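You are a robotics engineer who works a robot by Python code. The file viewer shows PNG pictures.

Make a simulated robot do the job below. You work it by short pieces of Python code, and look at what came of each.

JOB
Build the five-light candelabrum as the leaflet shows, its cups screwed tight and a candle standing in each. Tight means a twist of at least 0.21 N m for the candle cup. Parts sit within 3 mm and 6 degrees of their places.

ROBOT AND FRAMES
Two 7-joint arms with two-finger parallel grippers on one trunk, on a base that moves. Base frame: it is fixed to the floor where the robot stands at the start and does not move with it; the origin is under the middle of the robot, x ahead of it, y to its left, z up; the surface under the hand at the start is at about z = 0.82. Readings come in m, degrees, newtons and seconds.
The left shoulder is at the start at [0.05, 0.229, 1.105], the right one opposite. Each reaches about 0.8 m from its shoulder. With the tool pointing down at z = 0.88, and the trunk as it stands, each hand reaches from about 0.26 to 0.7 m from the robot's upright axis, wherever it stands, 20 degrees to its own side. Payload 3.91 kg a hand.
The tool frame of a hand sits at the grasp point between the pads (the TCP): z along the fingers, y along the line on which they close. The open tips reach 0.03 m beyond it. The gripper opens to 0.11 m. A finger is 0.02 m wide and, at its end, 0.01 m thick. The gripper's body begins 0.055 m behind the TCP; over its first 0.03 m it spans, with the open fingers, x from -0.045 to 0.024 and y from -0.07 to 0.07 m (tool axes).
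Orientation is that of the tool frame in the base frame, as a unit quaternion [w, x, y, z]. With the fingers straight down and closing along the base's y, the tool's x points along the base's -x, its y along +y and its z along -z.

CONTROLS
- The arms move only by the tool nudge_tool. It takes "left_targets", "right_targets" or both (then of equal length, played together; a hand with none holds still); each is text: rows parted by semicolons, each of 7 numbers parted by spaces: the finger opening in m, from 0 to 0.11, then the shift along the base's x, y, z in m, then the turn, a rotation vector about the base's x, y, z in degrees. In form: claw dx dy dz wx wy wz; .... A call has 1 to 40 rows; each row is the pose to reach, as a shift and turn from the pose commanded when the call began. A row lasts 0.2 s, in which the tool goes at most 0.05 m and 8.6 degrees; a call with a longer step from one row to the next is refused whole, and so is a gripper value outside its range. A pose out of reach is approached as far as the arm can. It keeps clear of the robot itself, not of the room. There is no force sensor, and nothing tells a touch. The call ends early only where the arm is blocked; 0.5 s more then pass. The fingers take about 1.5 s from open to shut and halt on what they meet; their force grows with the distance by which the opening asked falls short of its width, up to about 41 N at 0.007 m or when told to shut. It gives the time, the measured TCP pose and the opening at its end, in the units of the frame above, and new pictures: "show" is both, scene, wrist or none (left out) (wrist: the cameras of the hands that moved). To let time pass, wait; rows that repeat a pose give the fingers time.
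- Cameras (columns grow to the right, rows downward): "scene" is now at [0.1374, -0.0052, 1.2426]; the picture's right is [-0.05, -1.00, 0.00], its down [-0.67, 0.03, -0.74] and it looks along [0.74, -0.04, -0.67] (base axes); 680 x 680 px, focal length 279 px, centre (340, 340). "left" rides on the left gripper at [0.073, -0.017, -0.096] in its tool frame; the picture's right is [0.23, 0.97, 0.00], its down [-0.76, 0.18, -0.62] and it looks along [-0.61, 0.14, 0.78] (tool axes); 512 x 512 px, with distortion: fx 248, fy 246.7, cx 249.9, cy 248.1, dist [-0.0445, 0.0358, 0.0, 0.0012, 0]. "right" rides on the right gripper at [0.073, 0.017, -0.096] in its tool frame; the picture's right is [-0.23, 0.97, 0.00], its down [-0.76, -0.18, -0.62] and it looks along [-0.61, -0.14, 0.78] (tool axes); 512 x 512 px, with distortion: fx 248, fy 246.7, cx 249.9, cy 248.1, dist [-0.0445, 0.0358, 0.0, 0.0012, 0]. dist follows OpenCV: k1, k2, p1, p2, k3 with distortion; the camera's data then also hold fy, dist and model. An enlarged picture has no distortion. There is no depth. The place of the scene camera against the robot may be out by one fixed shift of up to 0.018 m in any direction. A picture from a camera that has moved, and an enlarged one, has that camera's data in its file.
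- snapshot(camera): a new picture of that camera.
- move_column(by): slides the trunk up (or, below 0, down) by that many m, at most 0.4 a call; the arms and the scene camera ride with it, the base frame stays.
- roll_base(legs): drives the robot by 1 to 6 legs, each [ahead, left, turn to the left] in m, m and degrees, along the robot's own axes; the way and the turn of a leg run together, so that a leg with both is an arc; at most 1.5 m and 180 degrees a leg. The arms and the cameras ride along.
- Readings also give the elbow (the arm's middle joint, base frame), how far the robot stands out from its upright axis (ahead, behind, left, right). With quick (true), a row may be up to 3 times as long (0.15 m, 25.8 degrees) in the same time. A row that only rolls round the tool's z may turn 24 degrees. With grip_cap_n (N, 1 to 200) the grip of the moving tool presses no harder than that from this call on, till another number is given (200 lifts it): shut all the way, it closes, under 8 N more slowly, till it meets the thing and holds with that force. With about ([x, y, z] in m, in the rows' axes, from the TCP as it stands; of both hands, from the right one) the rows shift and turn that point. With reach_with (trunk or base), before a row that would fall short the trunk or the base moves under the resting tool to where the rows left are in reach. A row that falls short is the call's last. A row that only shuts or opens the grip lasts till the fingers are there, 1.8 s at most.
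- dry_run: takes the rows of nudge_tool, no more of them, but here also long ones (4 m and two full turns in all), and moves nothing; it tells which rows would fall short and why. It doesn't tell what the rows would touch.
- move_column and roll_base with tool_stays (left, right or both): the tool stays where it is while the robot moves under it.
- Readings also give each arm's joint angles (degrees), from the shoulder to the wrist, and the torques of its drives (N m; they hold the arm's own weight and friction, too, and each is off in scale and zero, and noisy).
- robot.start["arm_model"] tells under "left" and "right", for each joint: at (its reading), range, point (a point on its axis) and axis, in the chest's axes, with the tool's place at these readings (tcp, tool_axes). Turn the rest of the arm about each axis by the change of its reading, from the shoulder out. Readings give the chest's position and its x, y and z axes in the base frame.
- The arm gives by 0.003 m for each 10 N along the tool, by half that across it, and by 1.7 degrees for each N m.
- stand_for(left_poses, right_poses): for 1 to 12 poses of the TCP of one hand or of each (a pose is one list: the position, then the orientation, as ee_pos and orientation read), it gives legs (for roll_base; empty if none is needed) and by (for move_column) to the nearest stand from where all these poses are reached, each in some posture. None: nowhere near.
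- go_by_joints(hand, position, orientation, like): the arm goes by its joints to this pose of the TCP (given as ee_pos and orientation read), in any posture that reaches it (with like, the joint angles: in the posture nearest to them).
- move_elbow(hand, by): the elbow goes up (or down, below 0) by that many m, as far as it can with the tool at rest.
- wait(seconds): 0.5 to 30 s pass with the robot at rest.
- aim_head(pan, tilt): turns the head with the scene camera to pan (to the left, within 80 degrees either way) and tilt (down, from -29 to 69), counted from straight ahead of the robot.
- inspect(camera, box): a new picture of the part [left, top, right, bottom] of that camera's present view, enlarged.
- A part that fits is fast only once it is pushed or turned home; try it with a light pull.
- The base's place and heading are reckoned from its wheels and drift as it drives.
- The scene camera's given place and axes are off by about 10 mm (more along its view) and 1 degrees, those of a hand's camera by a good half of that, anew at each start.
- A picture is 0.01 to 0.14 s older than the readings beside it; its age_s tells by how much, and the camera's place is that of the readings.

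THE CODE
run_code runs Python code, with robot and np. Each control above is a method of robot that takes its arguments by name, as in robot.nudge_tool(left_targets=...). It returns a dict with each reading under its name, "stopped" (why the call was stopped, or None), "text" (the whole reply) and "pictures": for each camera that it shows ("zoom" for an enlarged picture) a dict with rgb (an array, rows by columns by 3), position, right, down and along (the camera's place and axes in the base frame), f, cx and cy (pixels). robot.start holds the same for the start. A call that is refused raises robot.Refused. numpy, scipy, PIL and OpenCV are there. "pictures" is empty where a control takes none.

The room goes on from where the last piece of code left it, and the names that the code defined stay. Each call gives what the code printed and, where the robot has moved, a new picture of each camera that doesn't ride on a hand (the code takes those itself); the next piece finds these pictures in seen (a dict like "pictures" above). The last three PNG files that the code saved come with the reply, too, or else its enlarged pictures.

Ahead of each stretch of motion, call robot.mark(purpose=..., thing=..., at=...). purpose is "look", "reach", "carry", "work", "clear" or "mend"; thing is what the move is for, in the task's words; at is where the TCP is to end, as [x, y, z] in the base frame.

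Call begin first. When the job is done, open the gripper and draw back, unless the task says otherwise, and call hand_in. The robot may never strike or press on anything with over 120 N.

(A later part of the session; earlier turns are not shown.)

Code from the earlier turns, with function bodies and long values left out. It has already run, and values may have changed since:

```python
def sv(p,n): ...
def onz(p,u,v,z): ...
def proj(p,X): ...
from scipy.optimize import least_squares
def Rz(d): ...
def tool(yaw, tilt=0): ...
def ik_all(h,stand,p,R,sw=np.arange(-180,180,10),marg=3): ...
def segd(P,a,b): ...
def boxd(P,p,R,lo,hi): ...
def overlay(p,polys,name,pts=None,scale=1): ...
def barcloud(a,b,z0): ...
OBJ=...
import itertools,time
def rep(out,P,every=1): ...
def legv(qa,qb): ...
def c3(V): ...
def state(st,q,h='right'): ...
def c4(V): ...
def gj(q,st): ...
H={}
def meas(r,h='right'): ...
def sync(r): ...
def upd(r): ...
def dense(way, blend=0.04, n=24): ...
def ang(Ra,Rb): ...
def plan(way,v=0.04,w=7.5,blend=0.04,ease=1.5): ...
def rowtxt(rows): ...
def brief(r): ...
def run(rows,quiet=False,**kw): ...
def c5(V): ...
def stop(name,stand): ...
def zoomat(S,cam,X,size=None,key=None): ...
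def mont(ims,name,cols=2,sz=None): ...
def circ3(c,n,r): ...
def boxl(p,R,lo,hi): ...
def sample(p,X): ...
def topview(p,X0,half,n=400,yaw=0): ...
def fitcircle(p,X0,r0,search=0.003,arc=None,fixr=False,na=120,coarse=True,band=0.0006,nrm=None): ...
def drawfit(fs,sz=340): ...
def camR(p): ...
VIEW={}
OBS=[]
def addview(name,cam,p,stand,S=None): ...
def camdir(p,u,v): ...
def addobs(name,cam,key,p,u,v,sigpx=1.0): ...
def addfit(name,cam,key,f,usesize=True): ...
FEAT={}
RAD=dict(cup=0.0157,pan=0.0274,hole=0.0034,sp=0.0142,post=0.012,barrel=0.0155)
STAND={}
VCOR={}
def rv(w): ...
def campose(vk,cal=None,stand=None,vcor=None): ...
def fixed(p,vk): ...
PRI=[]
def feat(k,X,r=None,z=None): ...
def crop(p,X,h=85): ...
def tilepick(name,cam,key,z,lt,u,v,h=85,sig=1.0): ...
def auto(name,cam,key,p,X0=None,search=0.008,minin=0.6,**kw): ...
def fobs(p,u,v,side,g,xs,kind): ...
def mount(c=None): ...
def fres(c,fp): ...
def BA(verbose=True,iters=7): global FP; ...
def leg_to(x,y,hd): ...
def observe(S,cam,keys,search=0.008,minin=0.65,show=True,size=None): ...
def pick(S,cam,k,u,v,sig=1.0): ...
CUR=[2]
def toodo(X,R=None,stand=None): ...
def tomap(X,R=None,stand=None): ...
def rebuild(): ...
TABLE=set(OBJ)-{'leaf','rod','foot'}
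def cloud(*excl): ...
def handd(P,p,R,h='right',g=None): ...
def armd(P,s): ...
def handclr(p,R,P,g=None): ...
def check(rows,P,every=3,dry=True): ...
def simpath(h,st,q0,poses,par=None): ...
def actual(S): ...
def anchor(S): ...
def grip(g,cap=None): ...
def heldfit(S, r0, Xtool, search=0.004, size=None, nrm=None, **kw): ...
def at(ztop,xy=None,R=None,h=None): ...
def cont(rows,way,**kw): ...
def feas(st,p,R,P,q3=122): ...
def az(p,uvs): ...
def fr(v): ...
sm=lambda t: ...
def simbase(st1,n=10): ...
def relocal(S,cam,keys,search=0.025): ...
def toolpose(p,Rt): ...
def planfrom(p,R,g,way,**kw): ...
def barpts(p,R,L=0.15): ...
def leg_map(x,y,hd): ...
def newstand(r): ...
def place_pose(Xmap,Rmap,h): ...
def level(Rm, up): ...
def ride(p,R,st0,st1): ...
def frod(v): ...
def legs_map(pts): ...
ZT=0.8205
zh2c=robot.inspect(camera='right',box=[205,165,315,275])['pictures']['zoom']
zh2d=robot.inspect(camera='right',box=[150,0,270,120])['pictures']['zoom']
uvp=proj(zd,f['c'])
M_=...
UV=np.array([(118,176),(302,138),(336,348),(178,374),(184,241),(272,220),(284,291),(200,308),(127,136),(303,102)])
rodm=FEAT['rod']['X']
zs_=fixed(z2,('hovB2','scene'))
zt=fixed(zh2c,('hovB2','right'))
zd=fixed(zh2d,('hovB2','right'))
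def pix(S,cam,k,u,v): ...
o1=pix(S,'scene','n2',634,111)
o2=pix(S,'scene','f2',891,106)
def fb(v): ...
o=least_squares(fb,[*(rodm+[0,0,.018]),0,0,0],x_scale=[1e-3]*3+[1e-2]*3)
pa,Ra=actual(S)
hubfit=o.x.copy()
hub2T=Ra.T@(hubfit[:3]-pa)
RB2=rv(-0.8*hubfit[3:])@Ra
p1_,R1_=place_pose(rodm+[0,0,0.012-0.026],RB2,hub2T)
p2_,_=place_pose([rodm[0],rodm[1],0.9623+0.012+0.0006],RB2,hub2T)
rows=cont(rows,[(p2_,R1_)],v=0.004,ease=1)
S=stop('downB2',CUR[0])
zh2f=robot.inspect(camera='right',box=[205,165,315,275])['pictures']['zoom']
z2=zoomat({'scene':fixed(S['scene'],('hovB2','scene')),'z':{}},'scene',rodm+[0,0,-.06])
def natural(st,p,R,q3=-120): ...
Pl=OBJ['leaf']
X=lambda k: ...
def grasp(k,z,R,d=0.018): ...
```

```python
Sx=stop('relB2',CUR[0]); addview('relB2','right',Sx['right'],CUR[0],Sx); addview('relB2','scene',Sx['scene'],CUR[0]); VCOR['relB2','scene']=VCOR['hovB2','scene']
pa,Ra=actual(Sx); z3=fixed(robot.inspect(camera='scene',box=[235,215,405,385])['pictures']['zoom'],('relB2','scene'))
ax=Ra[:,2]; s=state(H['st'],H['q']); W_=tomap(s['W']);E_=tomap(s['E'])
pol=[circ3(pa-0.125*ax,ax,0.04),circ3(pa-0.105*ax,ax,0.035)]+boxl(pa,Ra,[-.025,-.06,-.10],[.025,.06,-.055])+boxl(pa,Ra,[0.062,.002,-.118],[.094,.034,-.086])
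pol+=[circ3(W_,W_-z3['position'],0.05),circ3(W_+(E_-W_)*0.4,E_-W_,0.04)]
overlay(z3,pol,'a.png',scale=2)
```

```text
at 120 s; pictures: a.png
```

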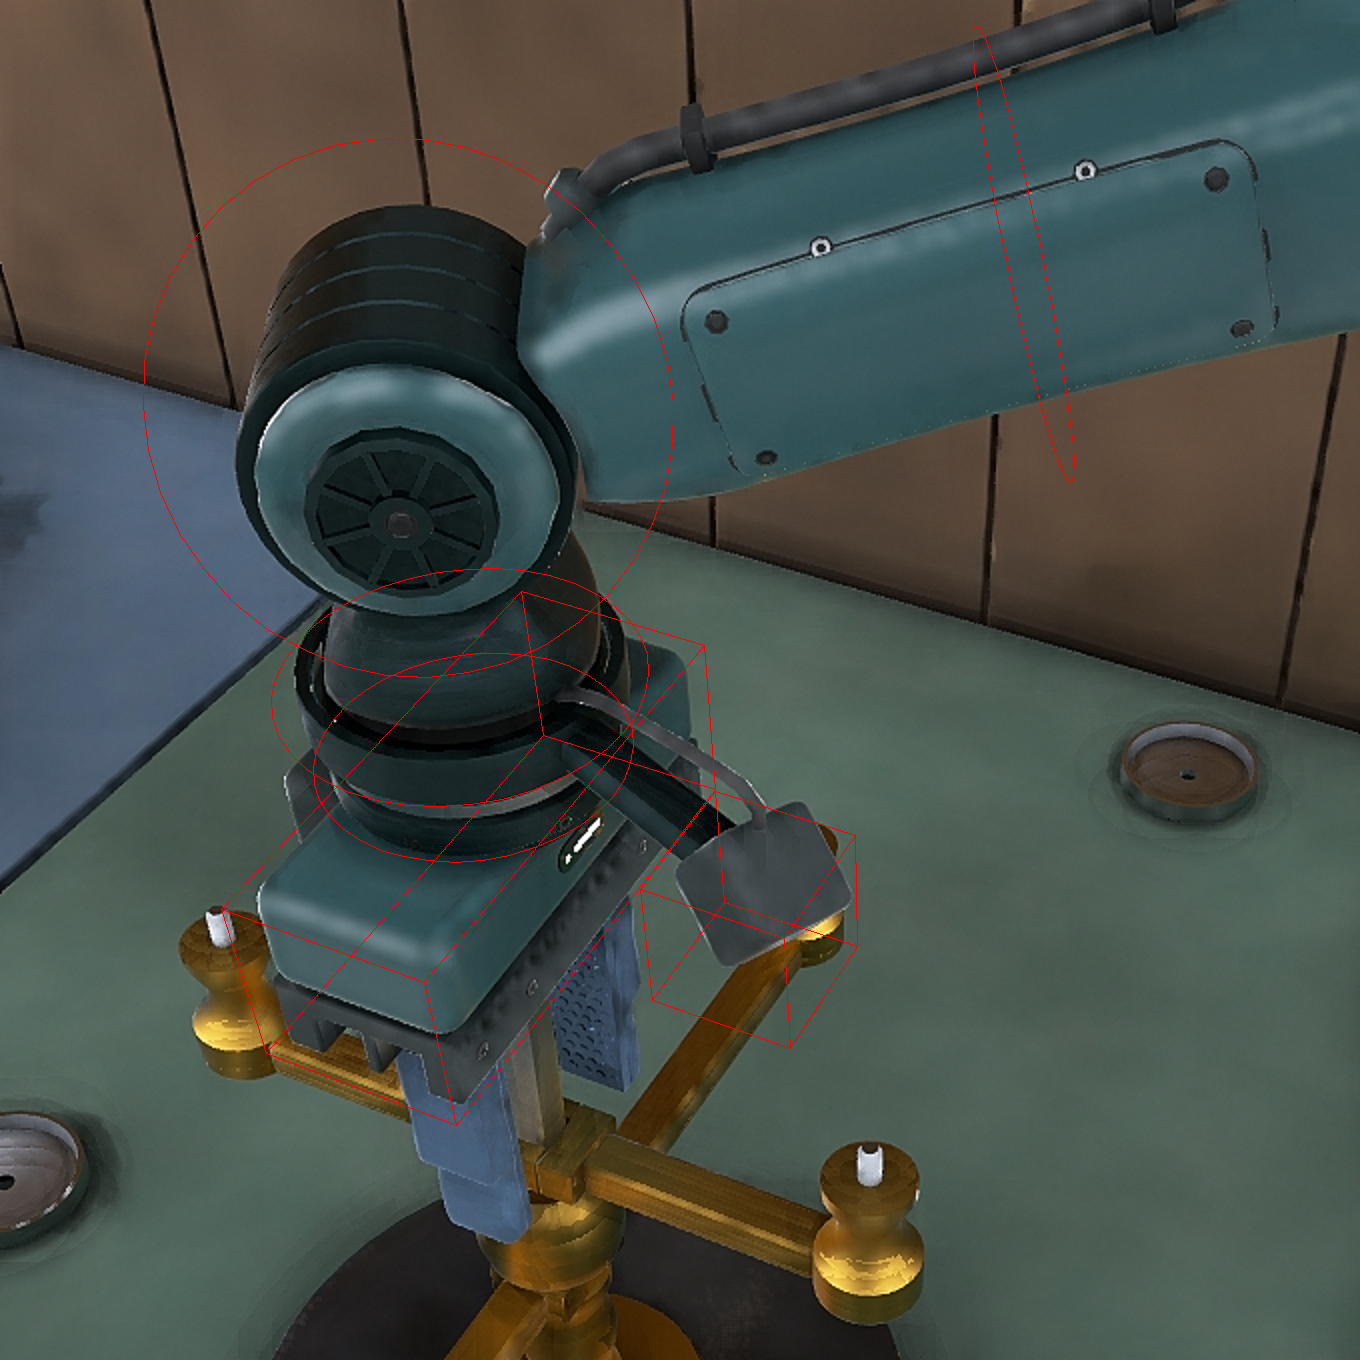

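```python
def handd(P,p,R,h='right',g=None):
    g=H['g'] if g is None else g
    d=[boxd(P,p,R,[-.024,-.06,-.10],[.024,.06,-.055]),boxd(P,p,R,[-.046,-.022,-.095],[0,.022,-.055]),boxd(P,p,R,[0.06,0,-.128],[.098,.034,-.09]),boxd(P,p,R,[0.03,0,-.14],[.07,.02,-.11]),
       segd(P,p-0.13*R[:,2],p-0.15*R[:,2])-0.039,segd(P,p-0.189*R[:,2],p-0.19*R[:,2])-0.046]
    for s in (-1,1):
        y=sorted([s*g/2,s*(g/2+.0105)]); d.append(boxd(P,p,R,[-.01,y[0],0],[.01,y[1],.031]))
        y=sorted([s*g/2,s*(g/2+.02)]); d.append(boxd(P,p,R,[-.012,y[0],-.055],[.012,y[1],.008]))
    return min(d)
def armd(P,s): return min(segd(P,s['S'],s['E'])-0.055,segd(P,s['E'],s['W'])-0.042)
def st_odo(x,y,hd,cz=None):
    X=toodo([x,y,0]); return (X[0],X[1],hd-np.degrees(STAND[CUR[0]][2]),H['st'][3] if cz is None else cz)
OBJ['rack']=np.array([[x,y,0.845] for x in (0.755,0.777,0.8) for y in np.linspace(-0.545,-0.235,30)])
for hd,yb,tl in [(43,-0.12,10),(39,-0.12,10),(43,-0.14,10)]:
    stG=st_odo(0.108,yb,hd); Rs_=tool(180,tl); ps_,Rs_=toodo(grasp('spB',0.848,Rs_,0.018),Rs_)
    over=ps_+[0.025,0.06,0.30]; pa_,Ra_=ride(over,Rs_,stG,H['st'])
    rows=planfrom(H['p'],H['R'],0.046,[(H['p']+[0,0,0.11],H['R']),(pa_,Ra_)],blend=0.04)
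    o=simpath('right',H['st'],H['q'],[(p,R) for p,R,g in rows]); print(hd,yb,pa_); rep(o[-1:],cloud())
    rows=planfrom(over,Rs_,0.046,[(ps_+[0.012,0,0.14],Rs_),(ps_,Rs_)],v=0.03)
    o=simpath('right',stG,o[-1]['q'],[(p,R) for p,R,g in rows]); rep(o,cloud('spB'),2)
```

```text
43 -0.12 [ 0.7241 -0.0517  1.1657]
0 [ 0.724 -0.052  1.166] [115, 92, -101, 95, 98, -111, 49] E [ 0.62 -0.3   1.28] sw 100 arm 0.139 hand 0.164 err 0.000
0 [ 0.689 -0.306  1.157] [115, 93, -101, 95, 98, -110, 48] E [ 0.5  -0.49  1.27] sw 99 arm 0.145 hand 0.124 err 0.000
2 [ 0.685 -0.325  1.104] [111, 97, -106, 97, 95, -102, 44] E [ 0.48 -0.51  1.26] sw 95 arm 0.141 hand 0.112 err 0.000
4 [ 0.68  -0.346  1.048] [106, 100, -110, 97, 93, -93, 41] E [ 0.47 -0.52  1.26] sw 88 arm 0.125 hand 0.080 err 0.000
6 [ 0.675 -0.361  0.991] [100, 100, -116, 95, 93, -82, 38] E [ 0.47 -0.52  1.26] sw 80 arm 0.097 hand 0.040 err 0.000
8 [ 0.67  -0.362  0.932] [93, 95, -122, 91, 96, -69, 37] E [ 0.48 -0.51  1.26] sw 68 arm 0.069 hand 0.027 err 0.000
10 [ 0.666 -0.362  0.875] [84, 89, -126, 86, 101, -56, 35] E [ 0.51 -0.48  1.26] sw 56 arm 0.047 hand 0.019 err 0.000
11 [ 0.665 -0.362  0.866] [81, 87, -125, 85, 102, -54, 34] E [ 0.51 -0.48  1.26] sw 54 arm 0.044 hand 0.016 err 0.000
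39 -0.12 [ 0.7194 -0.009   1.1657]
0 [ 0.719 -0.009  1.166] [115, 85, -103, 92, 100, -108, 49] E [ 0.63 -0.26  1.29] sw 96 arm 0.150 hand 0.174 err 0.000
0 [ 0.689 -0.306  1.157] [115, 86, -104, 93, 100, -107, 48] E [ 0.5  -0.5   1.29] sw 95 arm 0.160 hand 0.124 err 0.000
2 [ 0.685 -0.325  1.104] [111, 90, -108, 95, 97, -100, 45] E [ 0.48 -0.51  1.28] sw 91 arm 0.153 hand 0.112 err 0.000
4 [ 0.68  -0.346  1.048] [105, 92, -112, 95, 95, -91, 41] E [ 0.47 -0.52  1.27] sw 85 arm 0.131 hand 0.080 err 0.000
6 [ 0.675 -0.361  0.991] [98, 92, -116, 93, 95, -80, 38] E [ 0.47 -0.52  1.27] sw 77 arm 0.101 hand 0.040 err 0.000
8 [ 0.67  -0.362  0.932] [90, 88, -120, 90, 97, -69, 37] E [ 0.48 -0.51  1.27] sw 67 arm 0.070 hand 0.027 err 0.000
10 [ 0.666 -0.362  0.875] [81, 83, -121, 84, 101, -58, 35] E [ 0.5  -0.49  1.26] sw 58 arm 0.044 hand 0.019 err 0.000
11 [ 0.665 -0.362  0.866] [78, 81, -120, 83, 101, -56, 35] E [ 0.51 -0.48  1.25] sw 56 arm 0.040 hand 0.016 err 0.000
43 -0.14 [ 0.7176 -0.0328  1.1657]
0 [ 0.718 -0.033  1.166] [116, 89, -102, 95, 100, -110, 51] E [ 0.62 -0.28  1.28] sw 99 arm 0.143 hand 0.164 err 0.000
0 [ 0.689 -0.306  1.157] [115, 90, -103, 95, 99, -109, 51] E [ 0.51 -0.51  1.28] sw 98 arm 0.148 hand 0.124 err 0.000
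2 [ 0.685 -0.325  1.104] [111, 94, -107, 97, 96, -101, 47] E [ 0.49 -0.52  1.27] sw 93 arm 0.142 hand 0.112 err 0.000
4 [ 0.68  -0.346  1.048] [106, 97, -111, 98, 94, -92, 43] E [ 0.48 -0.53  1.26] sw 87 arm 0.128 hand 0.080 err 0.000
6 [ 0.675 -0.361  0.991] [100, 97, -116, 96, 94, -81, 41] E [ 0.47 -0.53  1.26] sw 79 arm 0.100 hand 0.040 err 0.000
8 [ 0.67  -0.362  0.932] [92, 93, -121, 92, 96, -69, 40] E [ 0.49 -0.52  1.27] sw 68 arm 0.072 hand 0.027 err 0.000
10 [ 0.666 -0.362  0.875] [83, 87, -124, 87, 100, -56, 38] E [ 0.51 -0.5   1.26] sw 57 arm 0.048 hand 0.019 err 0.000
11 [ 0.665 -0.362  0.866] [80, 85, -123, 86, 101, -54, 37] E [ 0.52 -0.49  1.26] sw 55 arm 0.045 hand 0.016 err 0.000
at 120 s; pictures: none, as the robot has not moved
```

```python
names=[k for k,v in globals().items() if callable(v) and getattr(v,'__module__',None) in ('__main__',None) and not k.startswith('_')]
print(RAD, PRI if len(str(PRI))<1500 else '...')
print(TABLE)
r=robot.snapshot(camera='scene'); sv(r['pictures']['scene'],'a.png')
```

```text
{'cup': 0.01596217908673692, 'pan': 0.027987268915146548, 'hole': 0.003504589505426364, 'sp': 0.014466147340226287, 'post': 0.012, 'barrel': 0.016051687972106002, 'collar': 0.04, 'disc': 0.09914554779813865} [(['rod', 'disc'], <function <lambda> at 0x7f8984d2e520>), (['rod', 'ktop'], <function <lambda> at 0x7f8984cb2980>), (['rod', 'n1', 'f1'], <function <lambda> at 0x7f8984cb09a0>)]
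{'pan3', 'cup3', 'pan2', 'cand2', 'pan5', 'pan4', 'cand4', 'cup5', 'cup4', 'cand5', 'pan1', 'cup1', 'cand1', 'cup2', 'spB', 'cand3'}
at 120 s; pictures: a.png
```

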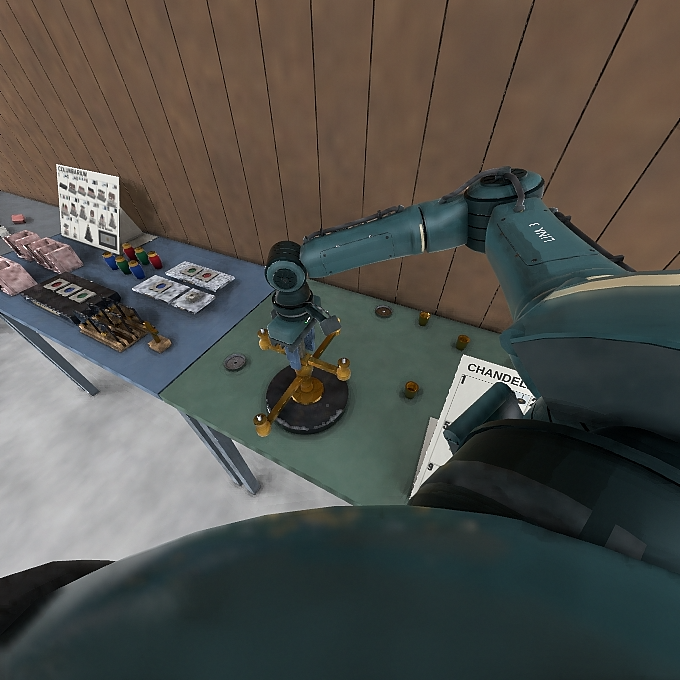

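```python
stG=st_odo(0.108,-0.12,43); print(stG,H['st'])
Rm=tool(180,10); pm=grasp('spB',0.848,Rm,0.018); ps_,Rs_=toodo(pm,Rm)
over=ps_+np.array([0.03,0,0]); over[2]=1.166
pr_,Rr_=ride(over,Rs_,stG,H['st']); print(pr_,ps_)
rows=plan([(H['p']+[0,0,0.125],None,None,0.035),(pr_,Rr_,0.055)],v=0.045,w=8)
print(len(rows)); o=check(rows,cloud('rod','stack','arm2'),3)
P=cloud('spB')
# riding
for t in np.linspace(0,1,5):
    st=np.array(H['st'])+(np.array(stG)-H['st'])*t
    s=state(st,o[-1]['q']); print(round(t,2),s['p'].round(3),'arm %.3f hand %.3f'%(armd(P,s),handclr(s['p'],s['R'],P,0.055)))
r2=planfrom(over,Rs_,0.055,[(ps_+[0.012,0,0.14],),(ps_,)])
rep(simpath('right',stG,o[-1]['q'],[(p,R) for p,R,g in r2]),P,2)
```

```text
(np.float64(0.10086478043907798), np.float64(-0.1227260847759239), np.float64(40.79218092232677), 1.2756) (0.1101, -0.0965, 61.912683045191805, 1.2756)
[ 0.7503 -0.1059  1.166 ] [ 0.6647 -0.3622  0.8657]
13
0 [0.533 0.188 1.013] [92, 51, -106, 105, 86, -77, 28] E [ 0.64 -0.08  1.28] sw 79 arm 0.139 hand 0.051 err 0.000
3 [0.55  0.165 1.126] [104, 57, -100, 108, 97, -91, 29] E [ 0.64 -0.12  1.32] sw 84 arm 0.166 hand 0.165 err 0.000
6 [0.623 0.066 1.141] [110, 76, -102, 110, 99, -98, 36] E [ 0.64 -0.22  1.3 ] sw 90 arm 0.156 hand 0.164 err 0.000
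9 [ 0.696 -0.032  1.155] [114, 91, -101, 103, 98, -108, 39] E [ 0.62 -0.29  1.28] sw 98 arm 0.139 hand 0.141 err 0.000
12 [ 0.75  -0.106  1.166] [112, 97, -95, 91, 94, -115, 39] E [ 0.6  -0.32  1.27] sw 104 arm 0.130 hand 0.173 err 0.000
min arm 0.130 (row 12) hand 0.051 (row 0)
every row is in reach
0.0 [ 0.75  -0.106  1.166] arm 0.130 hand 0.173
0.25 [ 0.744 -0.171  1.166] arm 0.130 hand 0.169
0.5 [ 0.733 -0.236  1.166] arm 0.129 hand 0.162
0.75 [ 0.717 -0.3    1.166] arm 0.134 hand 0.151
1.0 [ 0.695 -0.362  1.166] arm 0.144 hand 0.134
0 [ 0.693 -0.362  1.155] [113, 98, -98, 92, 94, -113, 39] E [ 0.48 -0.51  1.26] sw 103 arm 0.143 hand 0.128 err 0.000
2 [ 0.686 -0.362  1.088] [111, 101, -107, 95, 93, -102, 38] E [ 0.46 -0.52  1.26] sw 95 arm 0.138 hand 0.105 err 0.000
4 [ 0.678 -0.362  1.016] [104, 101, -115, 95, 92, -88, 38] E [ 0.46 -0.52  1.26] sw 84 arm 0.109 hand 0.056 err 0.000
6 [ 0.671 -0.362  0.944] [97, 97, -123, 92, 95, -72, 37] E [ 0.48 -0.51  1.26] sw 71 arm 0.074 hand 0.031 err 0.000
8 [ 0.666 -0.362  0.877] [87, 89, -129, 86, 101, -56, 35] E [ 0.51 -0.48  1.26] sw 56 arm 0.047 hand 0.020 err 0.000
9 [ 0.665 -0.362  0.866] [83, 87, -128, 85, 102, -54, 34] E [ 0.51 -0.48  1.26] sw 54 arm 0.044 hand 0.016 err 0.000
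at 120 s; pictures: scene
```

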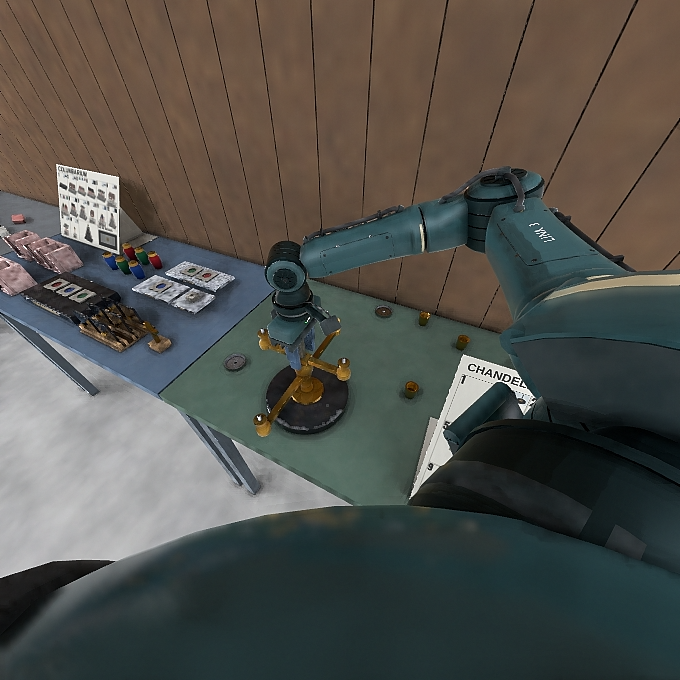

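```python
robot.mark(purpose='clear',thing='short arm',at=[float(v) for v in H['p']+[0,0,0.125]])
n0=4
r=run(rows[:0]+rows) if False else None
robot.mark(purpose='reach',thing='second baluster spacer',at=[float(v) for v in ps_])
r=run(rows)
S=stop('sb0',CUR[0]); sv(S['right'],'a.png')
z=zoomat({'scene':fixed(S['scene'],('sb0','scene')) if ('sb0','scene') in VIEW else S['scene'],'z':{}},'scene',toodo([0.529,0.208,0.95]),size=170); sv(z,'b.png')
print(H['q'],H['st'])
```

```text
t 123.1 p [ 0.7493 -0.1077  1.1657] err mm [-1.  -1.8 -0.3] deg 0.45 g 0.0549 q [107.0, 97.2, -90.4, 90.9, 94.5, -114.4, 38.4] E [0.6015, -0.3202, 1.2691] tau [3.52, -4.59, 5.33, 0.44, 0.02, -0.13, 0.07] stop None
[ 107.    97.2  -90.4   90.9   94.5 -114.4   38.4] (0.1086, -0.0963, 61.912683045191805, 1.2747)
at 123 s; pictures: scene, a.png, b.png
```

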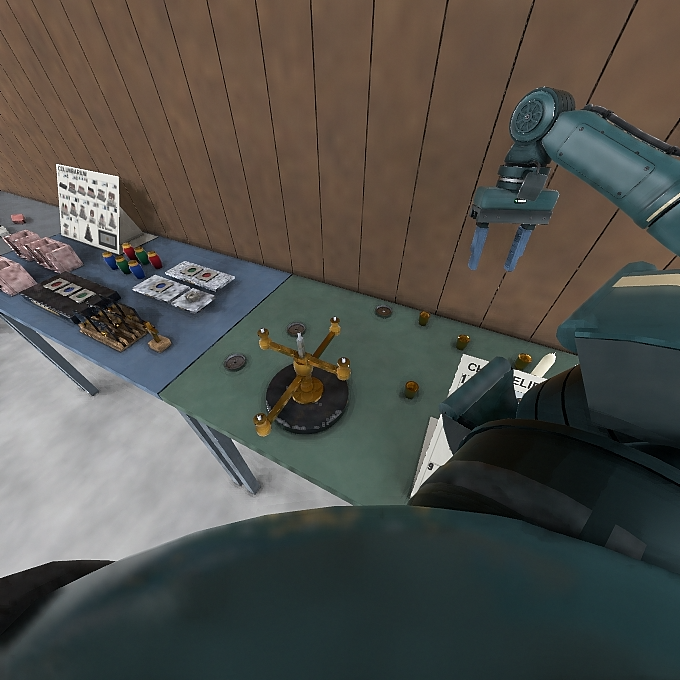

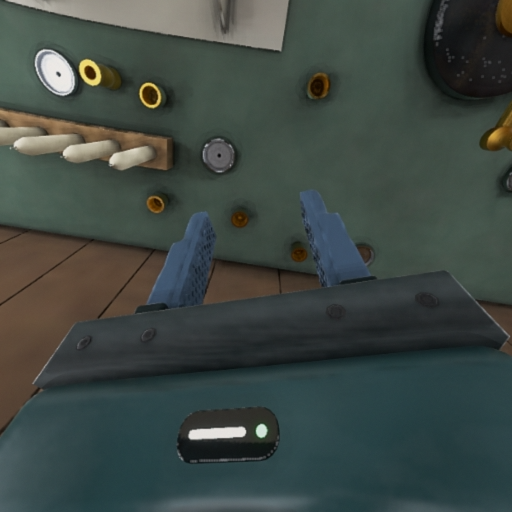

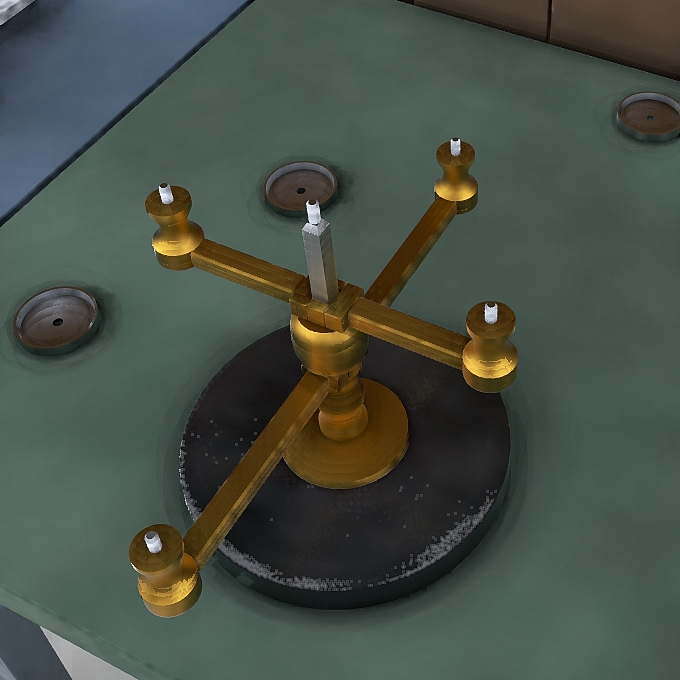

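```python
OBS[:]=[o for o in OBS if o['key'] not in ('n2','f2')]
feat('n2',[0.5288,0.303,1.012]); feat('f2',[0.5288,0.113,1.012])
ims=[]
observe(S,'scene',['n1','f1','n2','f2','rod','cup1','cup2','cup3'])
observe(S,'right',['cup1','cup2','cup3','cup4','cup5','pan4','pan5','spB'])
mont(ims,'a.png',5,250)
```

```text
cup1 [ 0.6465 -0.0176  0.8557] r 0.0159 inl 0.97 
cup2 [0.9212 0.0207 0.8557] r 0.0157 inl 0.40 REJ
cup3 [ 0.8703 -0.1039  0.8557] r 0.0160 inl 0.91 
cup1 [ 0.6452 -0.0167  0.8557] r 0.0159 inl 1.00 
cup2 [0.9225 0.0219 0.8557] r 0.0159 inl 1.00 
cup3 [ 0.869  -0.1026  0.8557] r 0.0159 inl 1.00 
cup4 [ 0.865  -0.2592  0.8557] r 0.0160 inl 1.00 
cup5 [ 0.6919 -0.2621  0.8557] r 0.0160 inl 1.00 
pan4 [ 0.7674 -0.1554  0.8286] r 0.0279 inl 1.00 
pan4h [ 0.7675 -0.1555  0.8217] r 0.0035 inl 1.00 
pan5 [ 0.685  -0.4207  0.8286] r 0.0280 inl 1.00 
pan5h [ 0.685  -0.4213  0.8217] r 0.0035 inl 1.00 
spB [ 0.6773 -0.3372  0.8749] r 0.0145 inl 1.00
at 123 s; pictures: a.png
```

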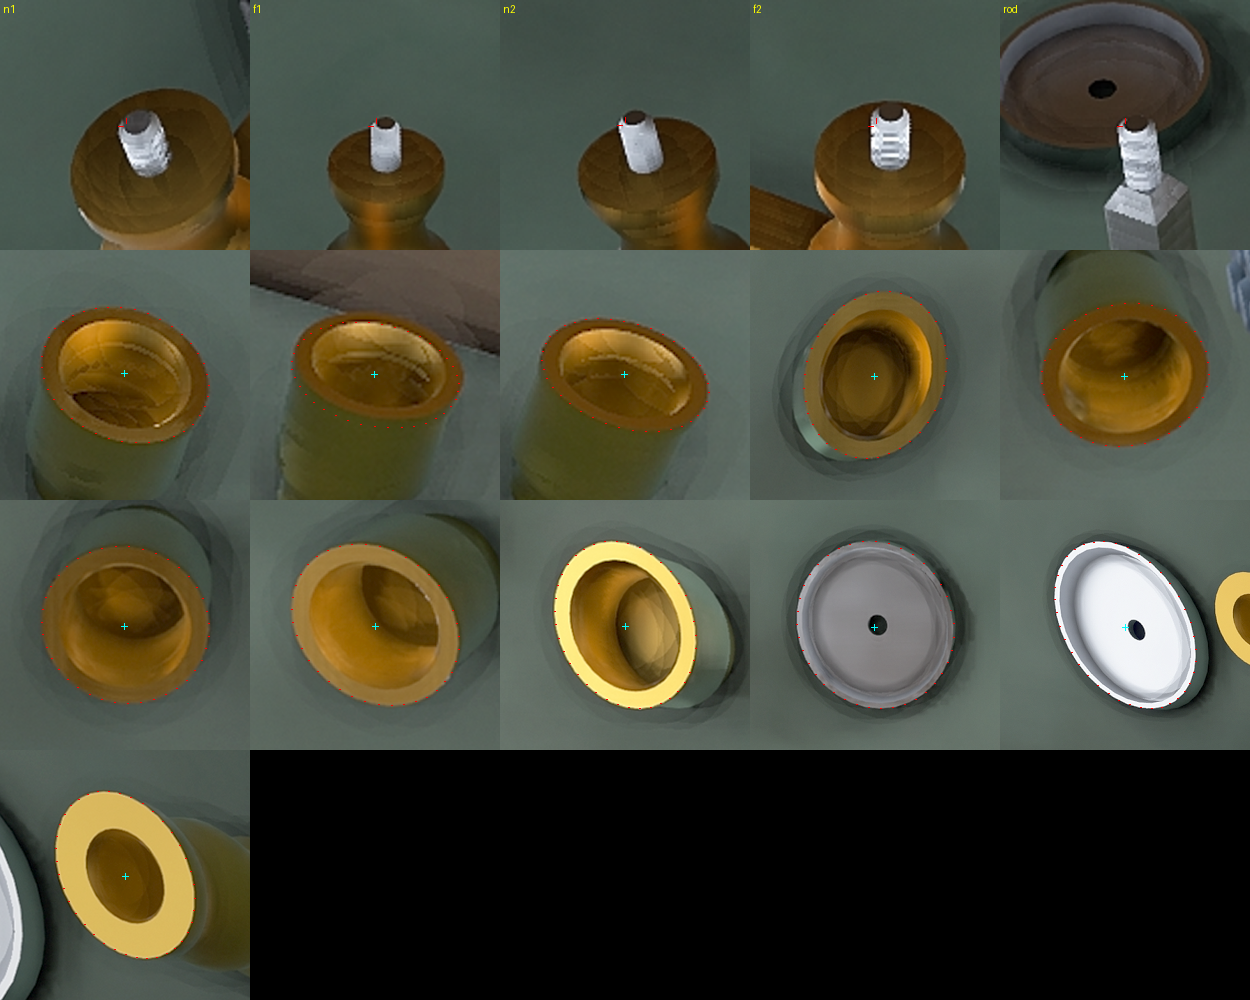

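```python
for k,u,v in [('n1',138,117),('f1',386,122),('n2',635,117),('f2',890,112),('rod',1136,123)]: pick(S,'scene',k,u,v)
PRI.append((['rod','n2','f2'],lambda X:np.r_[((X[1]+X[2])[:2]/2-X[0][:2])/0.0004,(X[1][2]-X[2][2])/0.0007,(np.linalg.norm(X[1]-X[2])-0.19)/0.001]))
BA()
for k in ['n1','f1','n2','f2','rod','spB']: print(k,FEAT[k]['X'],FEAT[k]['sd'])
print(leg_map(0.108,-0.12,43))
```

```text
chi2 134 n 179 fp [ 0.0007  0.0098  0.0289 -0.0028] fchi 7.7
right [-1.1  2.2 -6.9] [ 0.7  -0.77 -0.48] +- [0.2 0.3 0.6] [0.04 0.04 0.05]
scene [  9.4   3.2 -12.8] [-0.31 -0.04 -0.01] +- [0.7 0.7 0.7] [0.05 0.05 0.05]
stand {6: [1.13, 14.36, 1.6], 7: [-1.9, 20.0, 2.21]} view [(('sb0', 'scene'), [-0.88, 0.43, 0.12, 0.0, 0.01, 0.07]), (('sb0', 'right'), [0.11, 0.0, 0.46, 0.01, -0.01, -0.02])]
z {'cand': (0.9723, 0.001), 'cup': (0.8557, 0.0006), 'hole': (0.8227, 0.0007), 'pan': (0.8287, 0.0007), 'plate': (0.8225, 0.0008), 'stud': (0.8706, 0.0007)} r {'barrel': 0.01605, 'cup': 0.01596, 'disc': 0.09914, 'hole': 0.0035, 'pan': 0.02798, 'sp': 0.01447}
worst [(('s1', 'right'), 'leafTR', 2.2, 5.9), (('R0', 'scene'), 'cand5', 1.0, 1.4), (('A0', 'scene'), 'rod', 0.4, 1.2), (('s1', 'right'), 'cand5', 0.8, 1.1)]
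n1 [0.3789 0.2077 0.9659] [0.0008 0.0008 0.0007]
f1 [0.6788 0.2082 0.9653] [0.0008 0.0007 0.0006]
n2 [0.5283 0.3028 1.0136] [0.001  0.0009 0.0009]
f2 [0.5296 0.1128 1.0137] [0.0009 0.0008 0.0009]
rod [0.5288 0.208  1.0413] [0.0008 0.0007 0.0006]
spB [ 0.6775 -0.3374  0.8748] [0.0006 0.0006 0.0008]
[-0.02516414032263602, -0.00949934823726436, -21.210532142502466]
at 123 s; pictures: none, as the robot has not moved
```

```python
r=robot.roll_base(legs=[leg_map(0.108,-0.12,43)]); print(r['stopped'],r['robot x, y, heading']); k=newstand(r); print(k,H['p'],H['st'])
S=stop('sb1',CUR[0]); sv(S['right'],'b.png')
relocal(S,'right',['cup1','cup3','cup4','cup5','pan4','pan5','spB'])
ims=[]
observe(S,'right',['cup1','cup2','cup3','cup4','cup5','pan4','pan5','spB','cand1','cand2','cand3','cand4'],search=0.004)
observe(S,'scene',['n1','f1','n2','f2','rod','cup1'])
mont(ims,'a.png',5,250)
```

```text
None [0.1043, -0.1206, 41.6]
8 [ 0.6994 -0.3519  1.1661] (0.1008, -0.1221, 41.805786830212604, 1.2744)
cup1 [-0.7  7.3] 1.0 | cup3 [0.2 9.8] 1.0 | cup4 [-5.2  4.3] 0.35 | cup5 [2.1 7.9] 0.97 | pan4 [0.9 8.8] 0.93 | pan5 [4.1 8. ] 1.0 | spB [2.8 7.7] 0.93 | 
drift [ 2.  -6.3] -0.65 res [-0.  -0.  -0.  -0.1 -0.  -0.   0.   0.   0.2  0.2 -0.1 -0.1 -0.6]
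cup1 [ 0.6452 -0.0165  0.8557] r 0.0159 inl 1.00 
cup2 [0.9231 0.0222 0.8557] r 0.0159 inl 1.00 
cup3 [ 0.8694 -0.1026  0.8557] r 0.0159 inl 1.00 
cup4 [ 0.8696 -0.2629  0.8557] r 0.0158 inl 0.44 REJ
cup5 [ 0.692  -0.2621  0.8557] r 0.0159 inl 0.97 
pan4 [ 0.7676 -0.1553  0.8287] r 0.0280 inl 0.93 
pan4h [ 0.7678 -0.155   0.8218] r 0.0035 inl 1.00 
pan5 [ 0.685  -0.4207  0.8286] r 0.0279 inl 1.00 
pan5h [ 0.6851 -0.4208  0.8217] r 0.0035 inl 1.00 
spB [ 0.6774 -0.3375  0.8748] r 0.0145 inl 0.94 
cup1 [ 0.644  -0.0164  0.8557] r 0.0160 inl 0.97
at 125 s; pictures: scene, b.png, a.png
```

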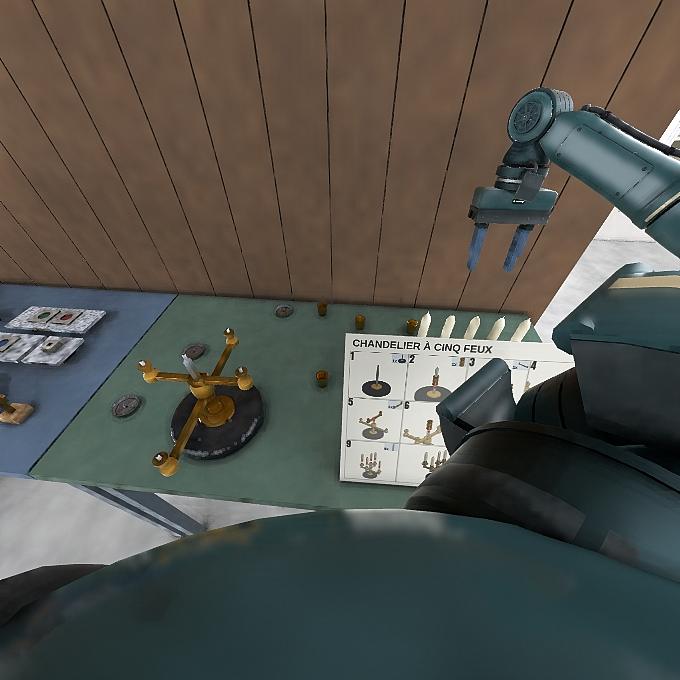

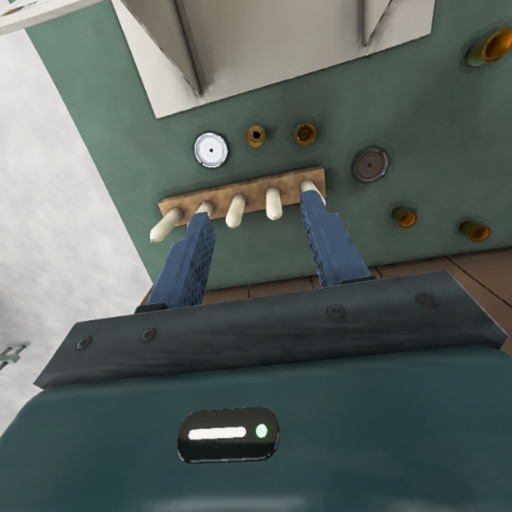

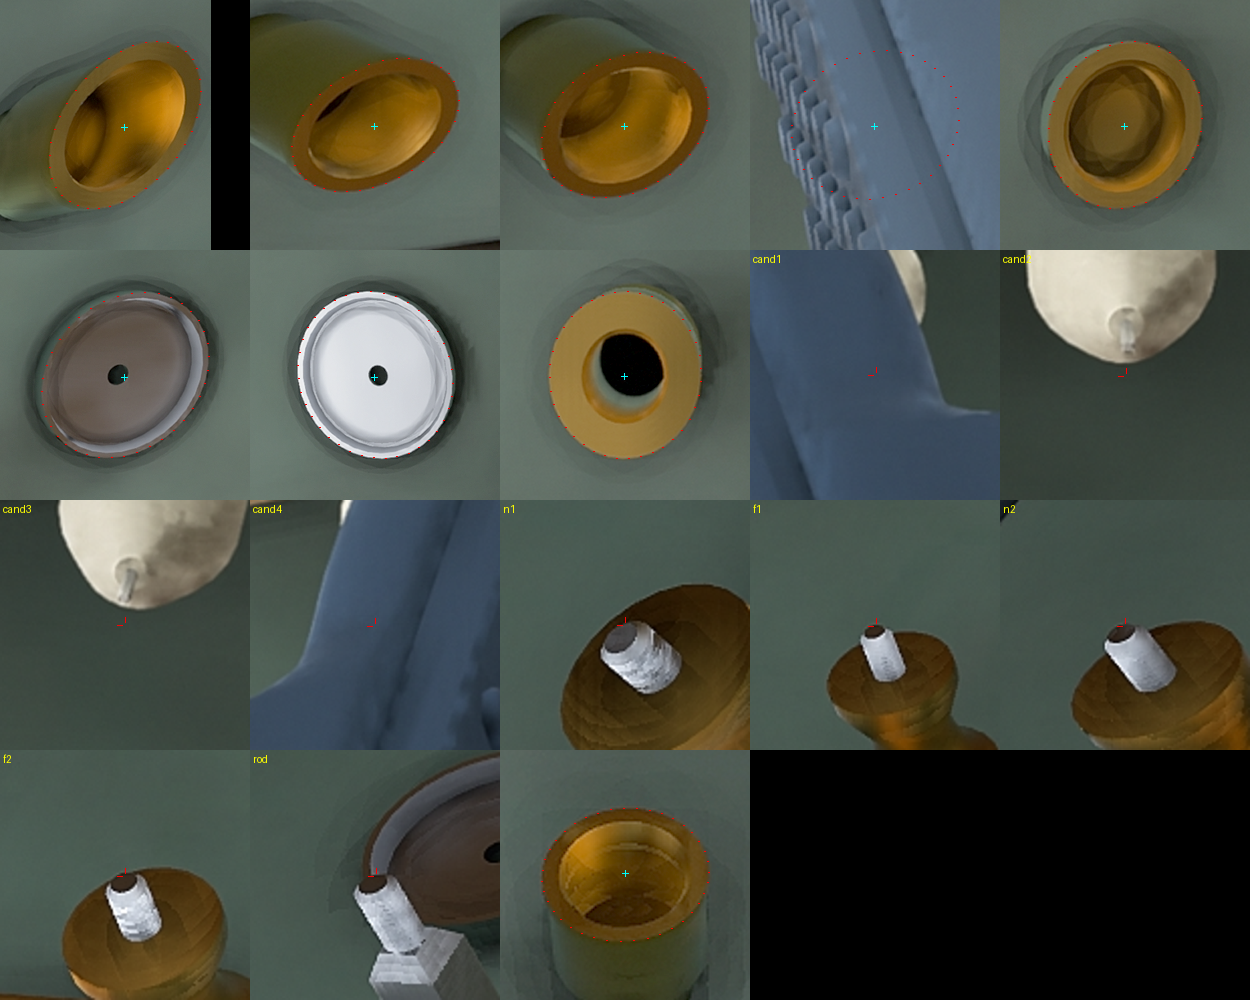

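```python
for k,u,v in [('n1',621,639),('f1',874,632),('n2',1121,634),('f2',123,883),('rod',372,884)]: pick(S,'scene',k,u,v)
for k,u,v in [('cand2',1127,349),('cand3',126,598)]: pick(S,'right',k,u,v,2)
BA()
pf=fixed(S['right'],('sb1','right'))
g1=onz(pf,200,96,ZT); g2=onz(pf,367,46,ZT); print(g1,g2)
for k in ['n1','f1','n2','f2','rod','spB','cand2','cand3']: print(k,FEAT[k]['X'],FEAT[k]['sd'])
OBJ['gus']=np.array([g*(1-t)+t*np.array([0.565,g[1],1.06]) for g in (g1,g2) for t in np.linspace(0,1,20)])
rebuild(); anchor(S)
Rm=tool(180,10); pm=grasp('spB',0.848,Rm,0.018); ps_,Rs_=toodo(pm,Rm)
rows=plan([(ps_+[0.012,0,0.14],Rs_,0.05),(ps_+[0.003,0,0.065],Rs_,0.05)])
o=check(cont(rows,[(ps_,)]),cloud('spB'),2)
```

```text
chi2 145 n 196 fp [ 0.0007  0.0098  0.029  -0.0026] fchi 7.8
right [-1.1  2.2 -6.8] [ 0.7  -0.78 -0.49] +- [0.2 0.3 0.6] [0.04 0.04 0.04]
scene [  9.4   3.1 -12.7] [-0.31 -0.04 -0.01] +- [0.7 0.7 0.7] [0.05 0.05 0.05]
stand {7: [-1.88, 19.94, 2.21], 8: [1.2, 13.93, 1.52]} view [(('sb1', 'right'), [-0.15, -0.03, 0.3, -0.01, 0.05, 0.03]), (('sb1', 'scene'), [0.3, -0.02, -0.03, 0.0, -0.01, -0.02])]
z {'cand': (0.9729, 0.001), 'cup': (0.8557, 0.0006), 'hole': (0.8227, 0.0006), 'pan': (0.8287, 0.0007), 'plate': (0.8225, 0.0008), 'stud': (0.8706, 0.0006)} r {'barrel': 0.01605, 'cup': 0.01596, 'disc': 0.09912, 'hole': 0.0035, 'pan': 0.02797, 'sp': 0.01447}
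worst [(('s1', 'right'), 'leafTR', 2.3, 6.2), (('s1', 'right'), 'cand3', 1.9, 2.6), (('s1', 'right'), 'cand2', 1.9, 2.6), (('R0', 'scene'), 'cand5', 1.2, 1.7)]
[ 0.6016 -0.4151  0.8205] [ 0.598  -0.1585  0.8205]
n1 [0.3789 0.2077 0.9658] [0.0008 0.0008 0.0007]
f1 [0.6788 0.2081 0.9653] [0.0008 0.0007 0.0006]
n2 [0.5284 0.3027 1.0136] [0.001  0.0008 0.0008]
f2 [0.5296 0.1128 1.0137] [0.0009 0.0008 0.0008]
rod [0.5289 0.2079 1.0413] [0.0008 0.0007 0.0006]
spB [ 0.6776 -0.3375  0.8747] [0.0006 0.0006 0.0007]
cand2 [ 0.7762 -0.3291  0.9729] [0.0009 0.0007 0.001 ]
cand3 [ 0.7759 -0.3886  0.9729] [0.0009 0.0008 0.001 ]
anchor shift mm [-0.3  0.1 -0.6] deg 0.18
0 [ 0.698 -0.352  1.154] [108, 98, -93, 91, 94, -113, 39] E [ 0.48 -0.5   1.27] sw 102 arm 0.144 hand 0.129 err 0.000
2 [ 0.689 -0.353  1.085] [104, 101, -102, 95, 94, -100, 38] E [ 0.47 -0.51  1.26] sw 93 arm 0.140 hand 0.100 err 0.000
4 [ 0.68  -0.354  1.011] [99, 101, -111, 96, 93, -86, 38] E [ 0.47 -0.52  1.26] sw 82 arm 0.108 hand 0.052 err 0.000
6 [ 0.672 -0.355  0.942] [92, 97, -119, 93, 95, -71, 37] E [ 0.48 -0.5   1.26] sw 70 arm 0.073 hand 0.030 err 0.000
8 [ 0.67  -0.355  0.923] [88, 95, -119, 92, 96, -67, 37] E [ 0.49 -0.5   1.26] sw 66 arm 0.064 hand 0.026 err 0.000
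10 [ 0.668 -0.355  0.874] [81, 89, -123, 86, 101, -56, 35] E [ 0.51 -0.48  1.26] sw 56 arm 0.046 hand 0.017 err 0.000
11 [ 0.667 -0.355  0.866] [78, 88, -122, 85, 102, -55, 34] E [ 0.52 -0.47  1.26] sw 54 arm 0.043 hand 0.014 err 0.000
min arm 0.043 (row 11) hand 0.014 (row 11)
every row is in reach
at 125 s; pictures: scene
```

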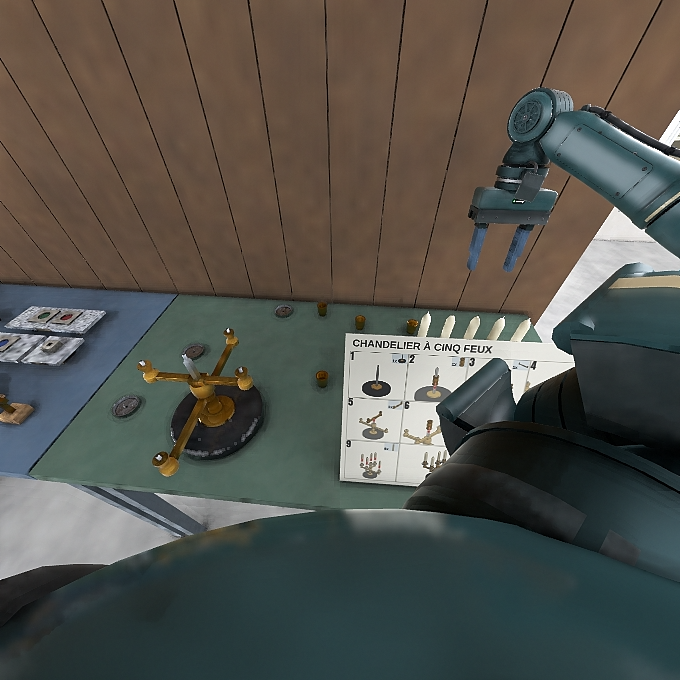

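```python
robot.mark(purpose='reach',thing='second baluster spacer',at=[float(v) for v in ps_])
r=run(rows)
S=stop('sb2',CUR[0]); sv(S['right'],'b.png'); ims=[]
observe(S,'right',['cup5','pan5','spB','pan4'],search=0.004); BA(False); anchor(S)
mont(ims,'a.png',5,250)
print(FEAT['spB']['X'])
pm=grasp('spB',0.848,Rm,0.018); ps_,Rs_=toodo(pm,Rm)
rows=plan([(ps_,Rs_)],v=0.025)
o=check(rows,cloud('spB'),2)
```

```text
t 127.1 p [ 0.6699 -0.3564  0.9317] err mm [-0.5 -1.7  1. ] deg 0.30 g 0.0511 q [89.0, 96.6, -118.0, 92.6, 95.3, -69.3, 36.7] E [0.4825, -0.5022, 1.2662] tau [3.41, 0.52, 4.89, 0.07, 0.04, -0.04, 0.06] stop None
cup5 [ 0.6926 -0.2614  0.8557] r 0.0160 inl 1.00 
pan5 [ 0.6854 -0.4205  0.8287] r 0.0280 inl 0.87 
pan5h [ 0.6857 -0.4209  0.8218] r 0.0035 inl 1.00 
spB [ 0.6777 -0.3372  0.8747] r 0.0145 inl 1.00 
pan4 [ 0.7674 -0.1541  0.8287] r 0.0272 inl 0.41 REJ
pan4h [ 0.769  -0.1534  0.8218] r 0.0036 inl 1.00 
anchor shift mm [-0.4 -1.6  1.8] deg 0.40
[ 0.6776 -0.3375  0.8746]
0 [ 0.67  -0.356  0.927] [87, 96, -118, 92, 96, -68, 37] E [ 0.49 -0.5   1.27] sw 67 arm 0.066 hand 0.027 err 0.000
2 [ 0.668 -0.355  0.889] [82, 91, -120, 88, 99, -59, 35] E [ 0.5  -0.48  1.26] sw 59 arm 0.050 hand 0.022 err 0.000
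4 [ 0.667 -0.355  0.866] [76, 88, -120, 85, 101, -55, 34] E [ 0.51 -0.47  1.26] sw 55 arm 0.042 hand 0.014 err 0.000
min arm 0.042 (row 4) hand 0.014 (row 4)
every row is in reach
at 127 s; pictures: scene, b.png, a.png
```

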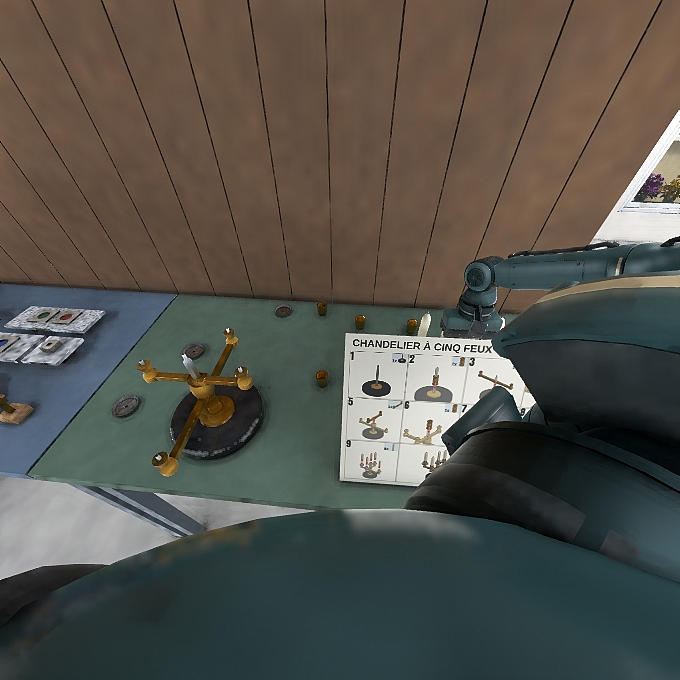

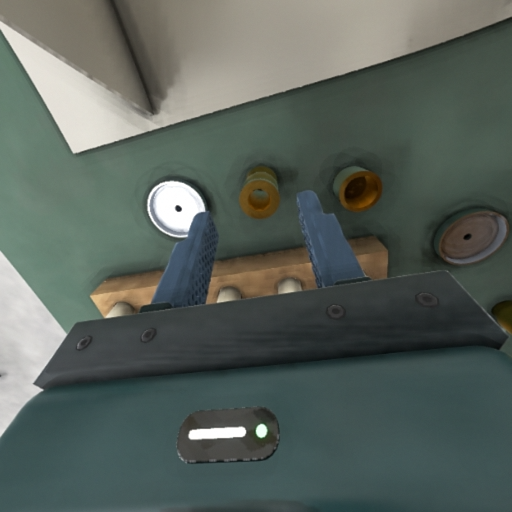

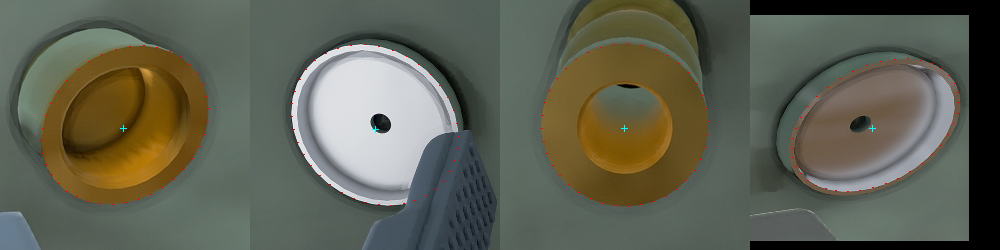

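```python
r=run(rows)
S=stop('sb3',CUR[0]); sv(S['right'],'b.png')
ims=[]; observe(S,'right',['spB'],search=0.003); BA(False); anchor(S); print(toodo(FEAT['spB']['X']), H['R'].T@(toodo(FEAT['spB']['X'])-H['p']))
r=grip(0.0,30)
S=stop('sb4',CUR[0]); hs,hp,zf=heldfit(S,RAD['sp'],H['R'].T@(toodo(FEAT['spB']['X'])-H['p']),nrm=H['R'].T@[0,0,1.])
mont(ims,'a.png',5,250); sv(S['right'],'c.png')
```

```text
t 128.5 p [ 0.6673 -0.353   0.866 ] err mm [-0.1  1.6  0.3] deg 0.45 g 0.0511 q [81.0, 88.2, -124.8, 86.1, 101.3, -53.9, 35.1] E [0.5187, -0.4743, 1.2582] tau [3.96, 2.07, 4.03, -0.96, 0.14, -0.07, 0.05] stop None
spB [ 0.678  -0.3388  0.8746] r 0.0145 inl 1.00 
anchor shift mm [-0.6  2.2 -0.1] deg 0.46
[ 0.6644 -0.3549  0.8747] [ 0.0039 -0.0026 -0.0086]
t 130.2 p [ 0.6673 -0.3535  0.8659] err mm [ 0.4 -1.2  0.3] deg 0.15 g 0.0285 q [81.0, 88.2, -124.7, 86.0, 101.3, -54.0, 35.2] E [0.5187, -0.4743, 1.2582] tau [4.33, 1.67, 4.29, -0.7, 0.05, -0.18, 0.06] stop None
held: on plane [ 0.0039 -0.0001 -0.0086] by size [ 0.0041 -0.0001 -0.0087] r 0.01449 inl 0.90
at 130 s; pictures: scene, b.png, a.png, c.png
```

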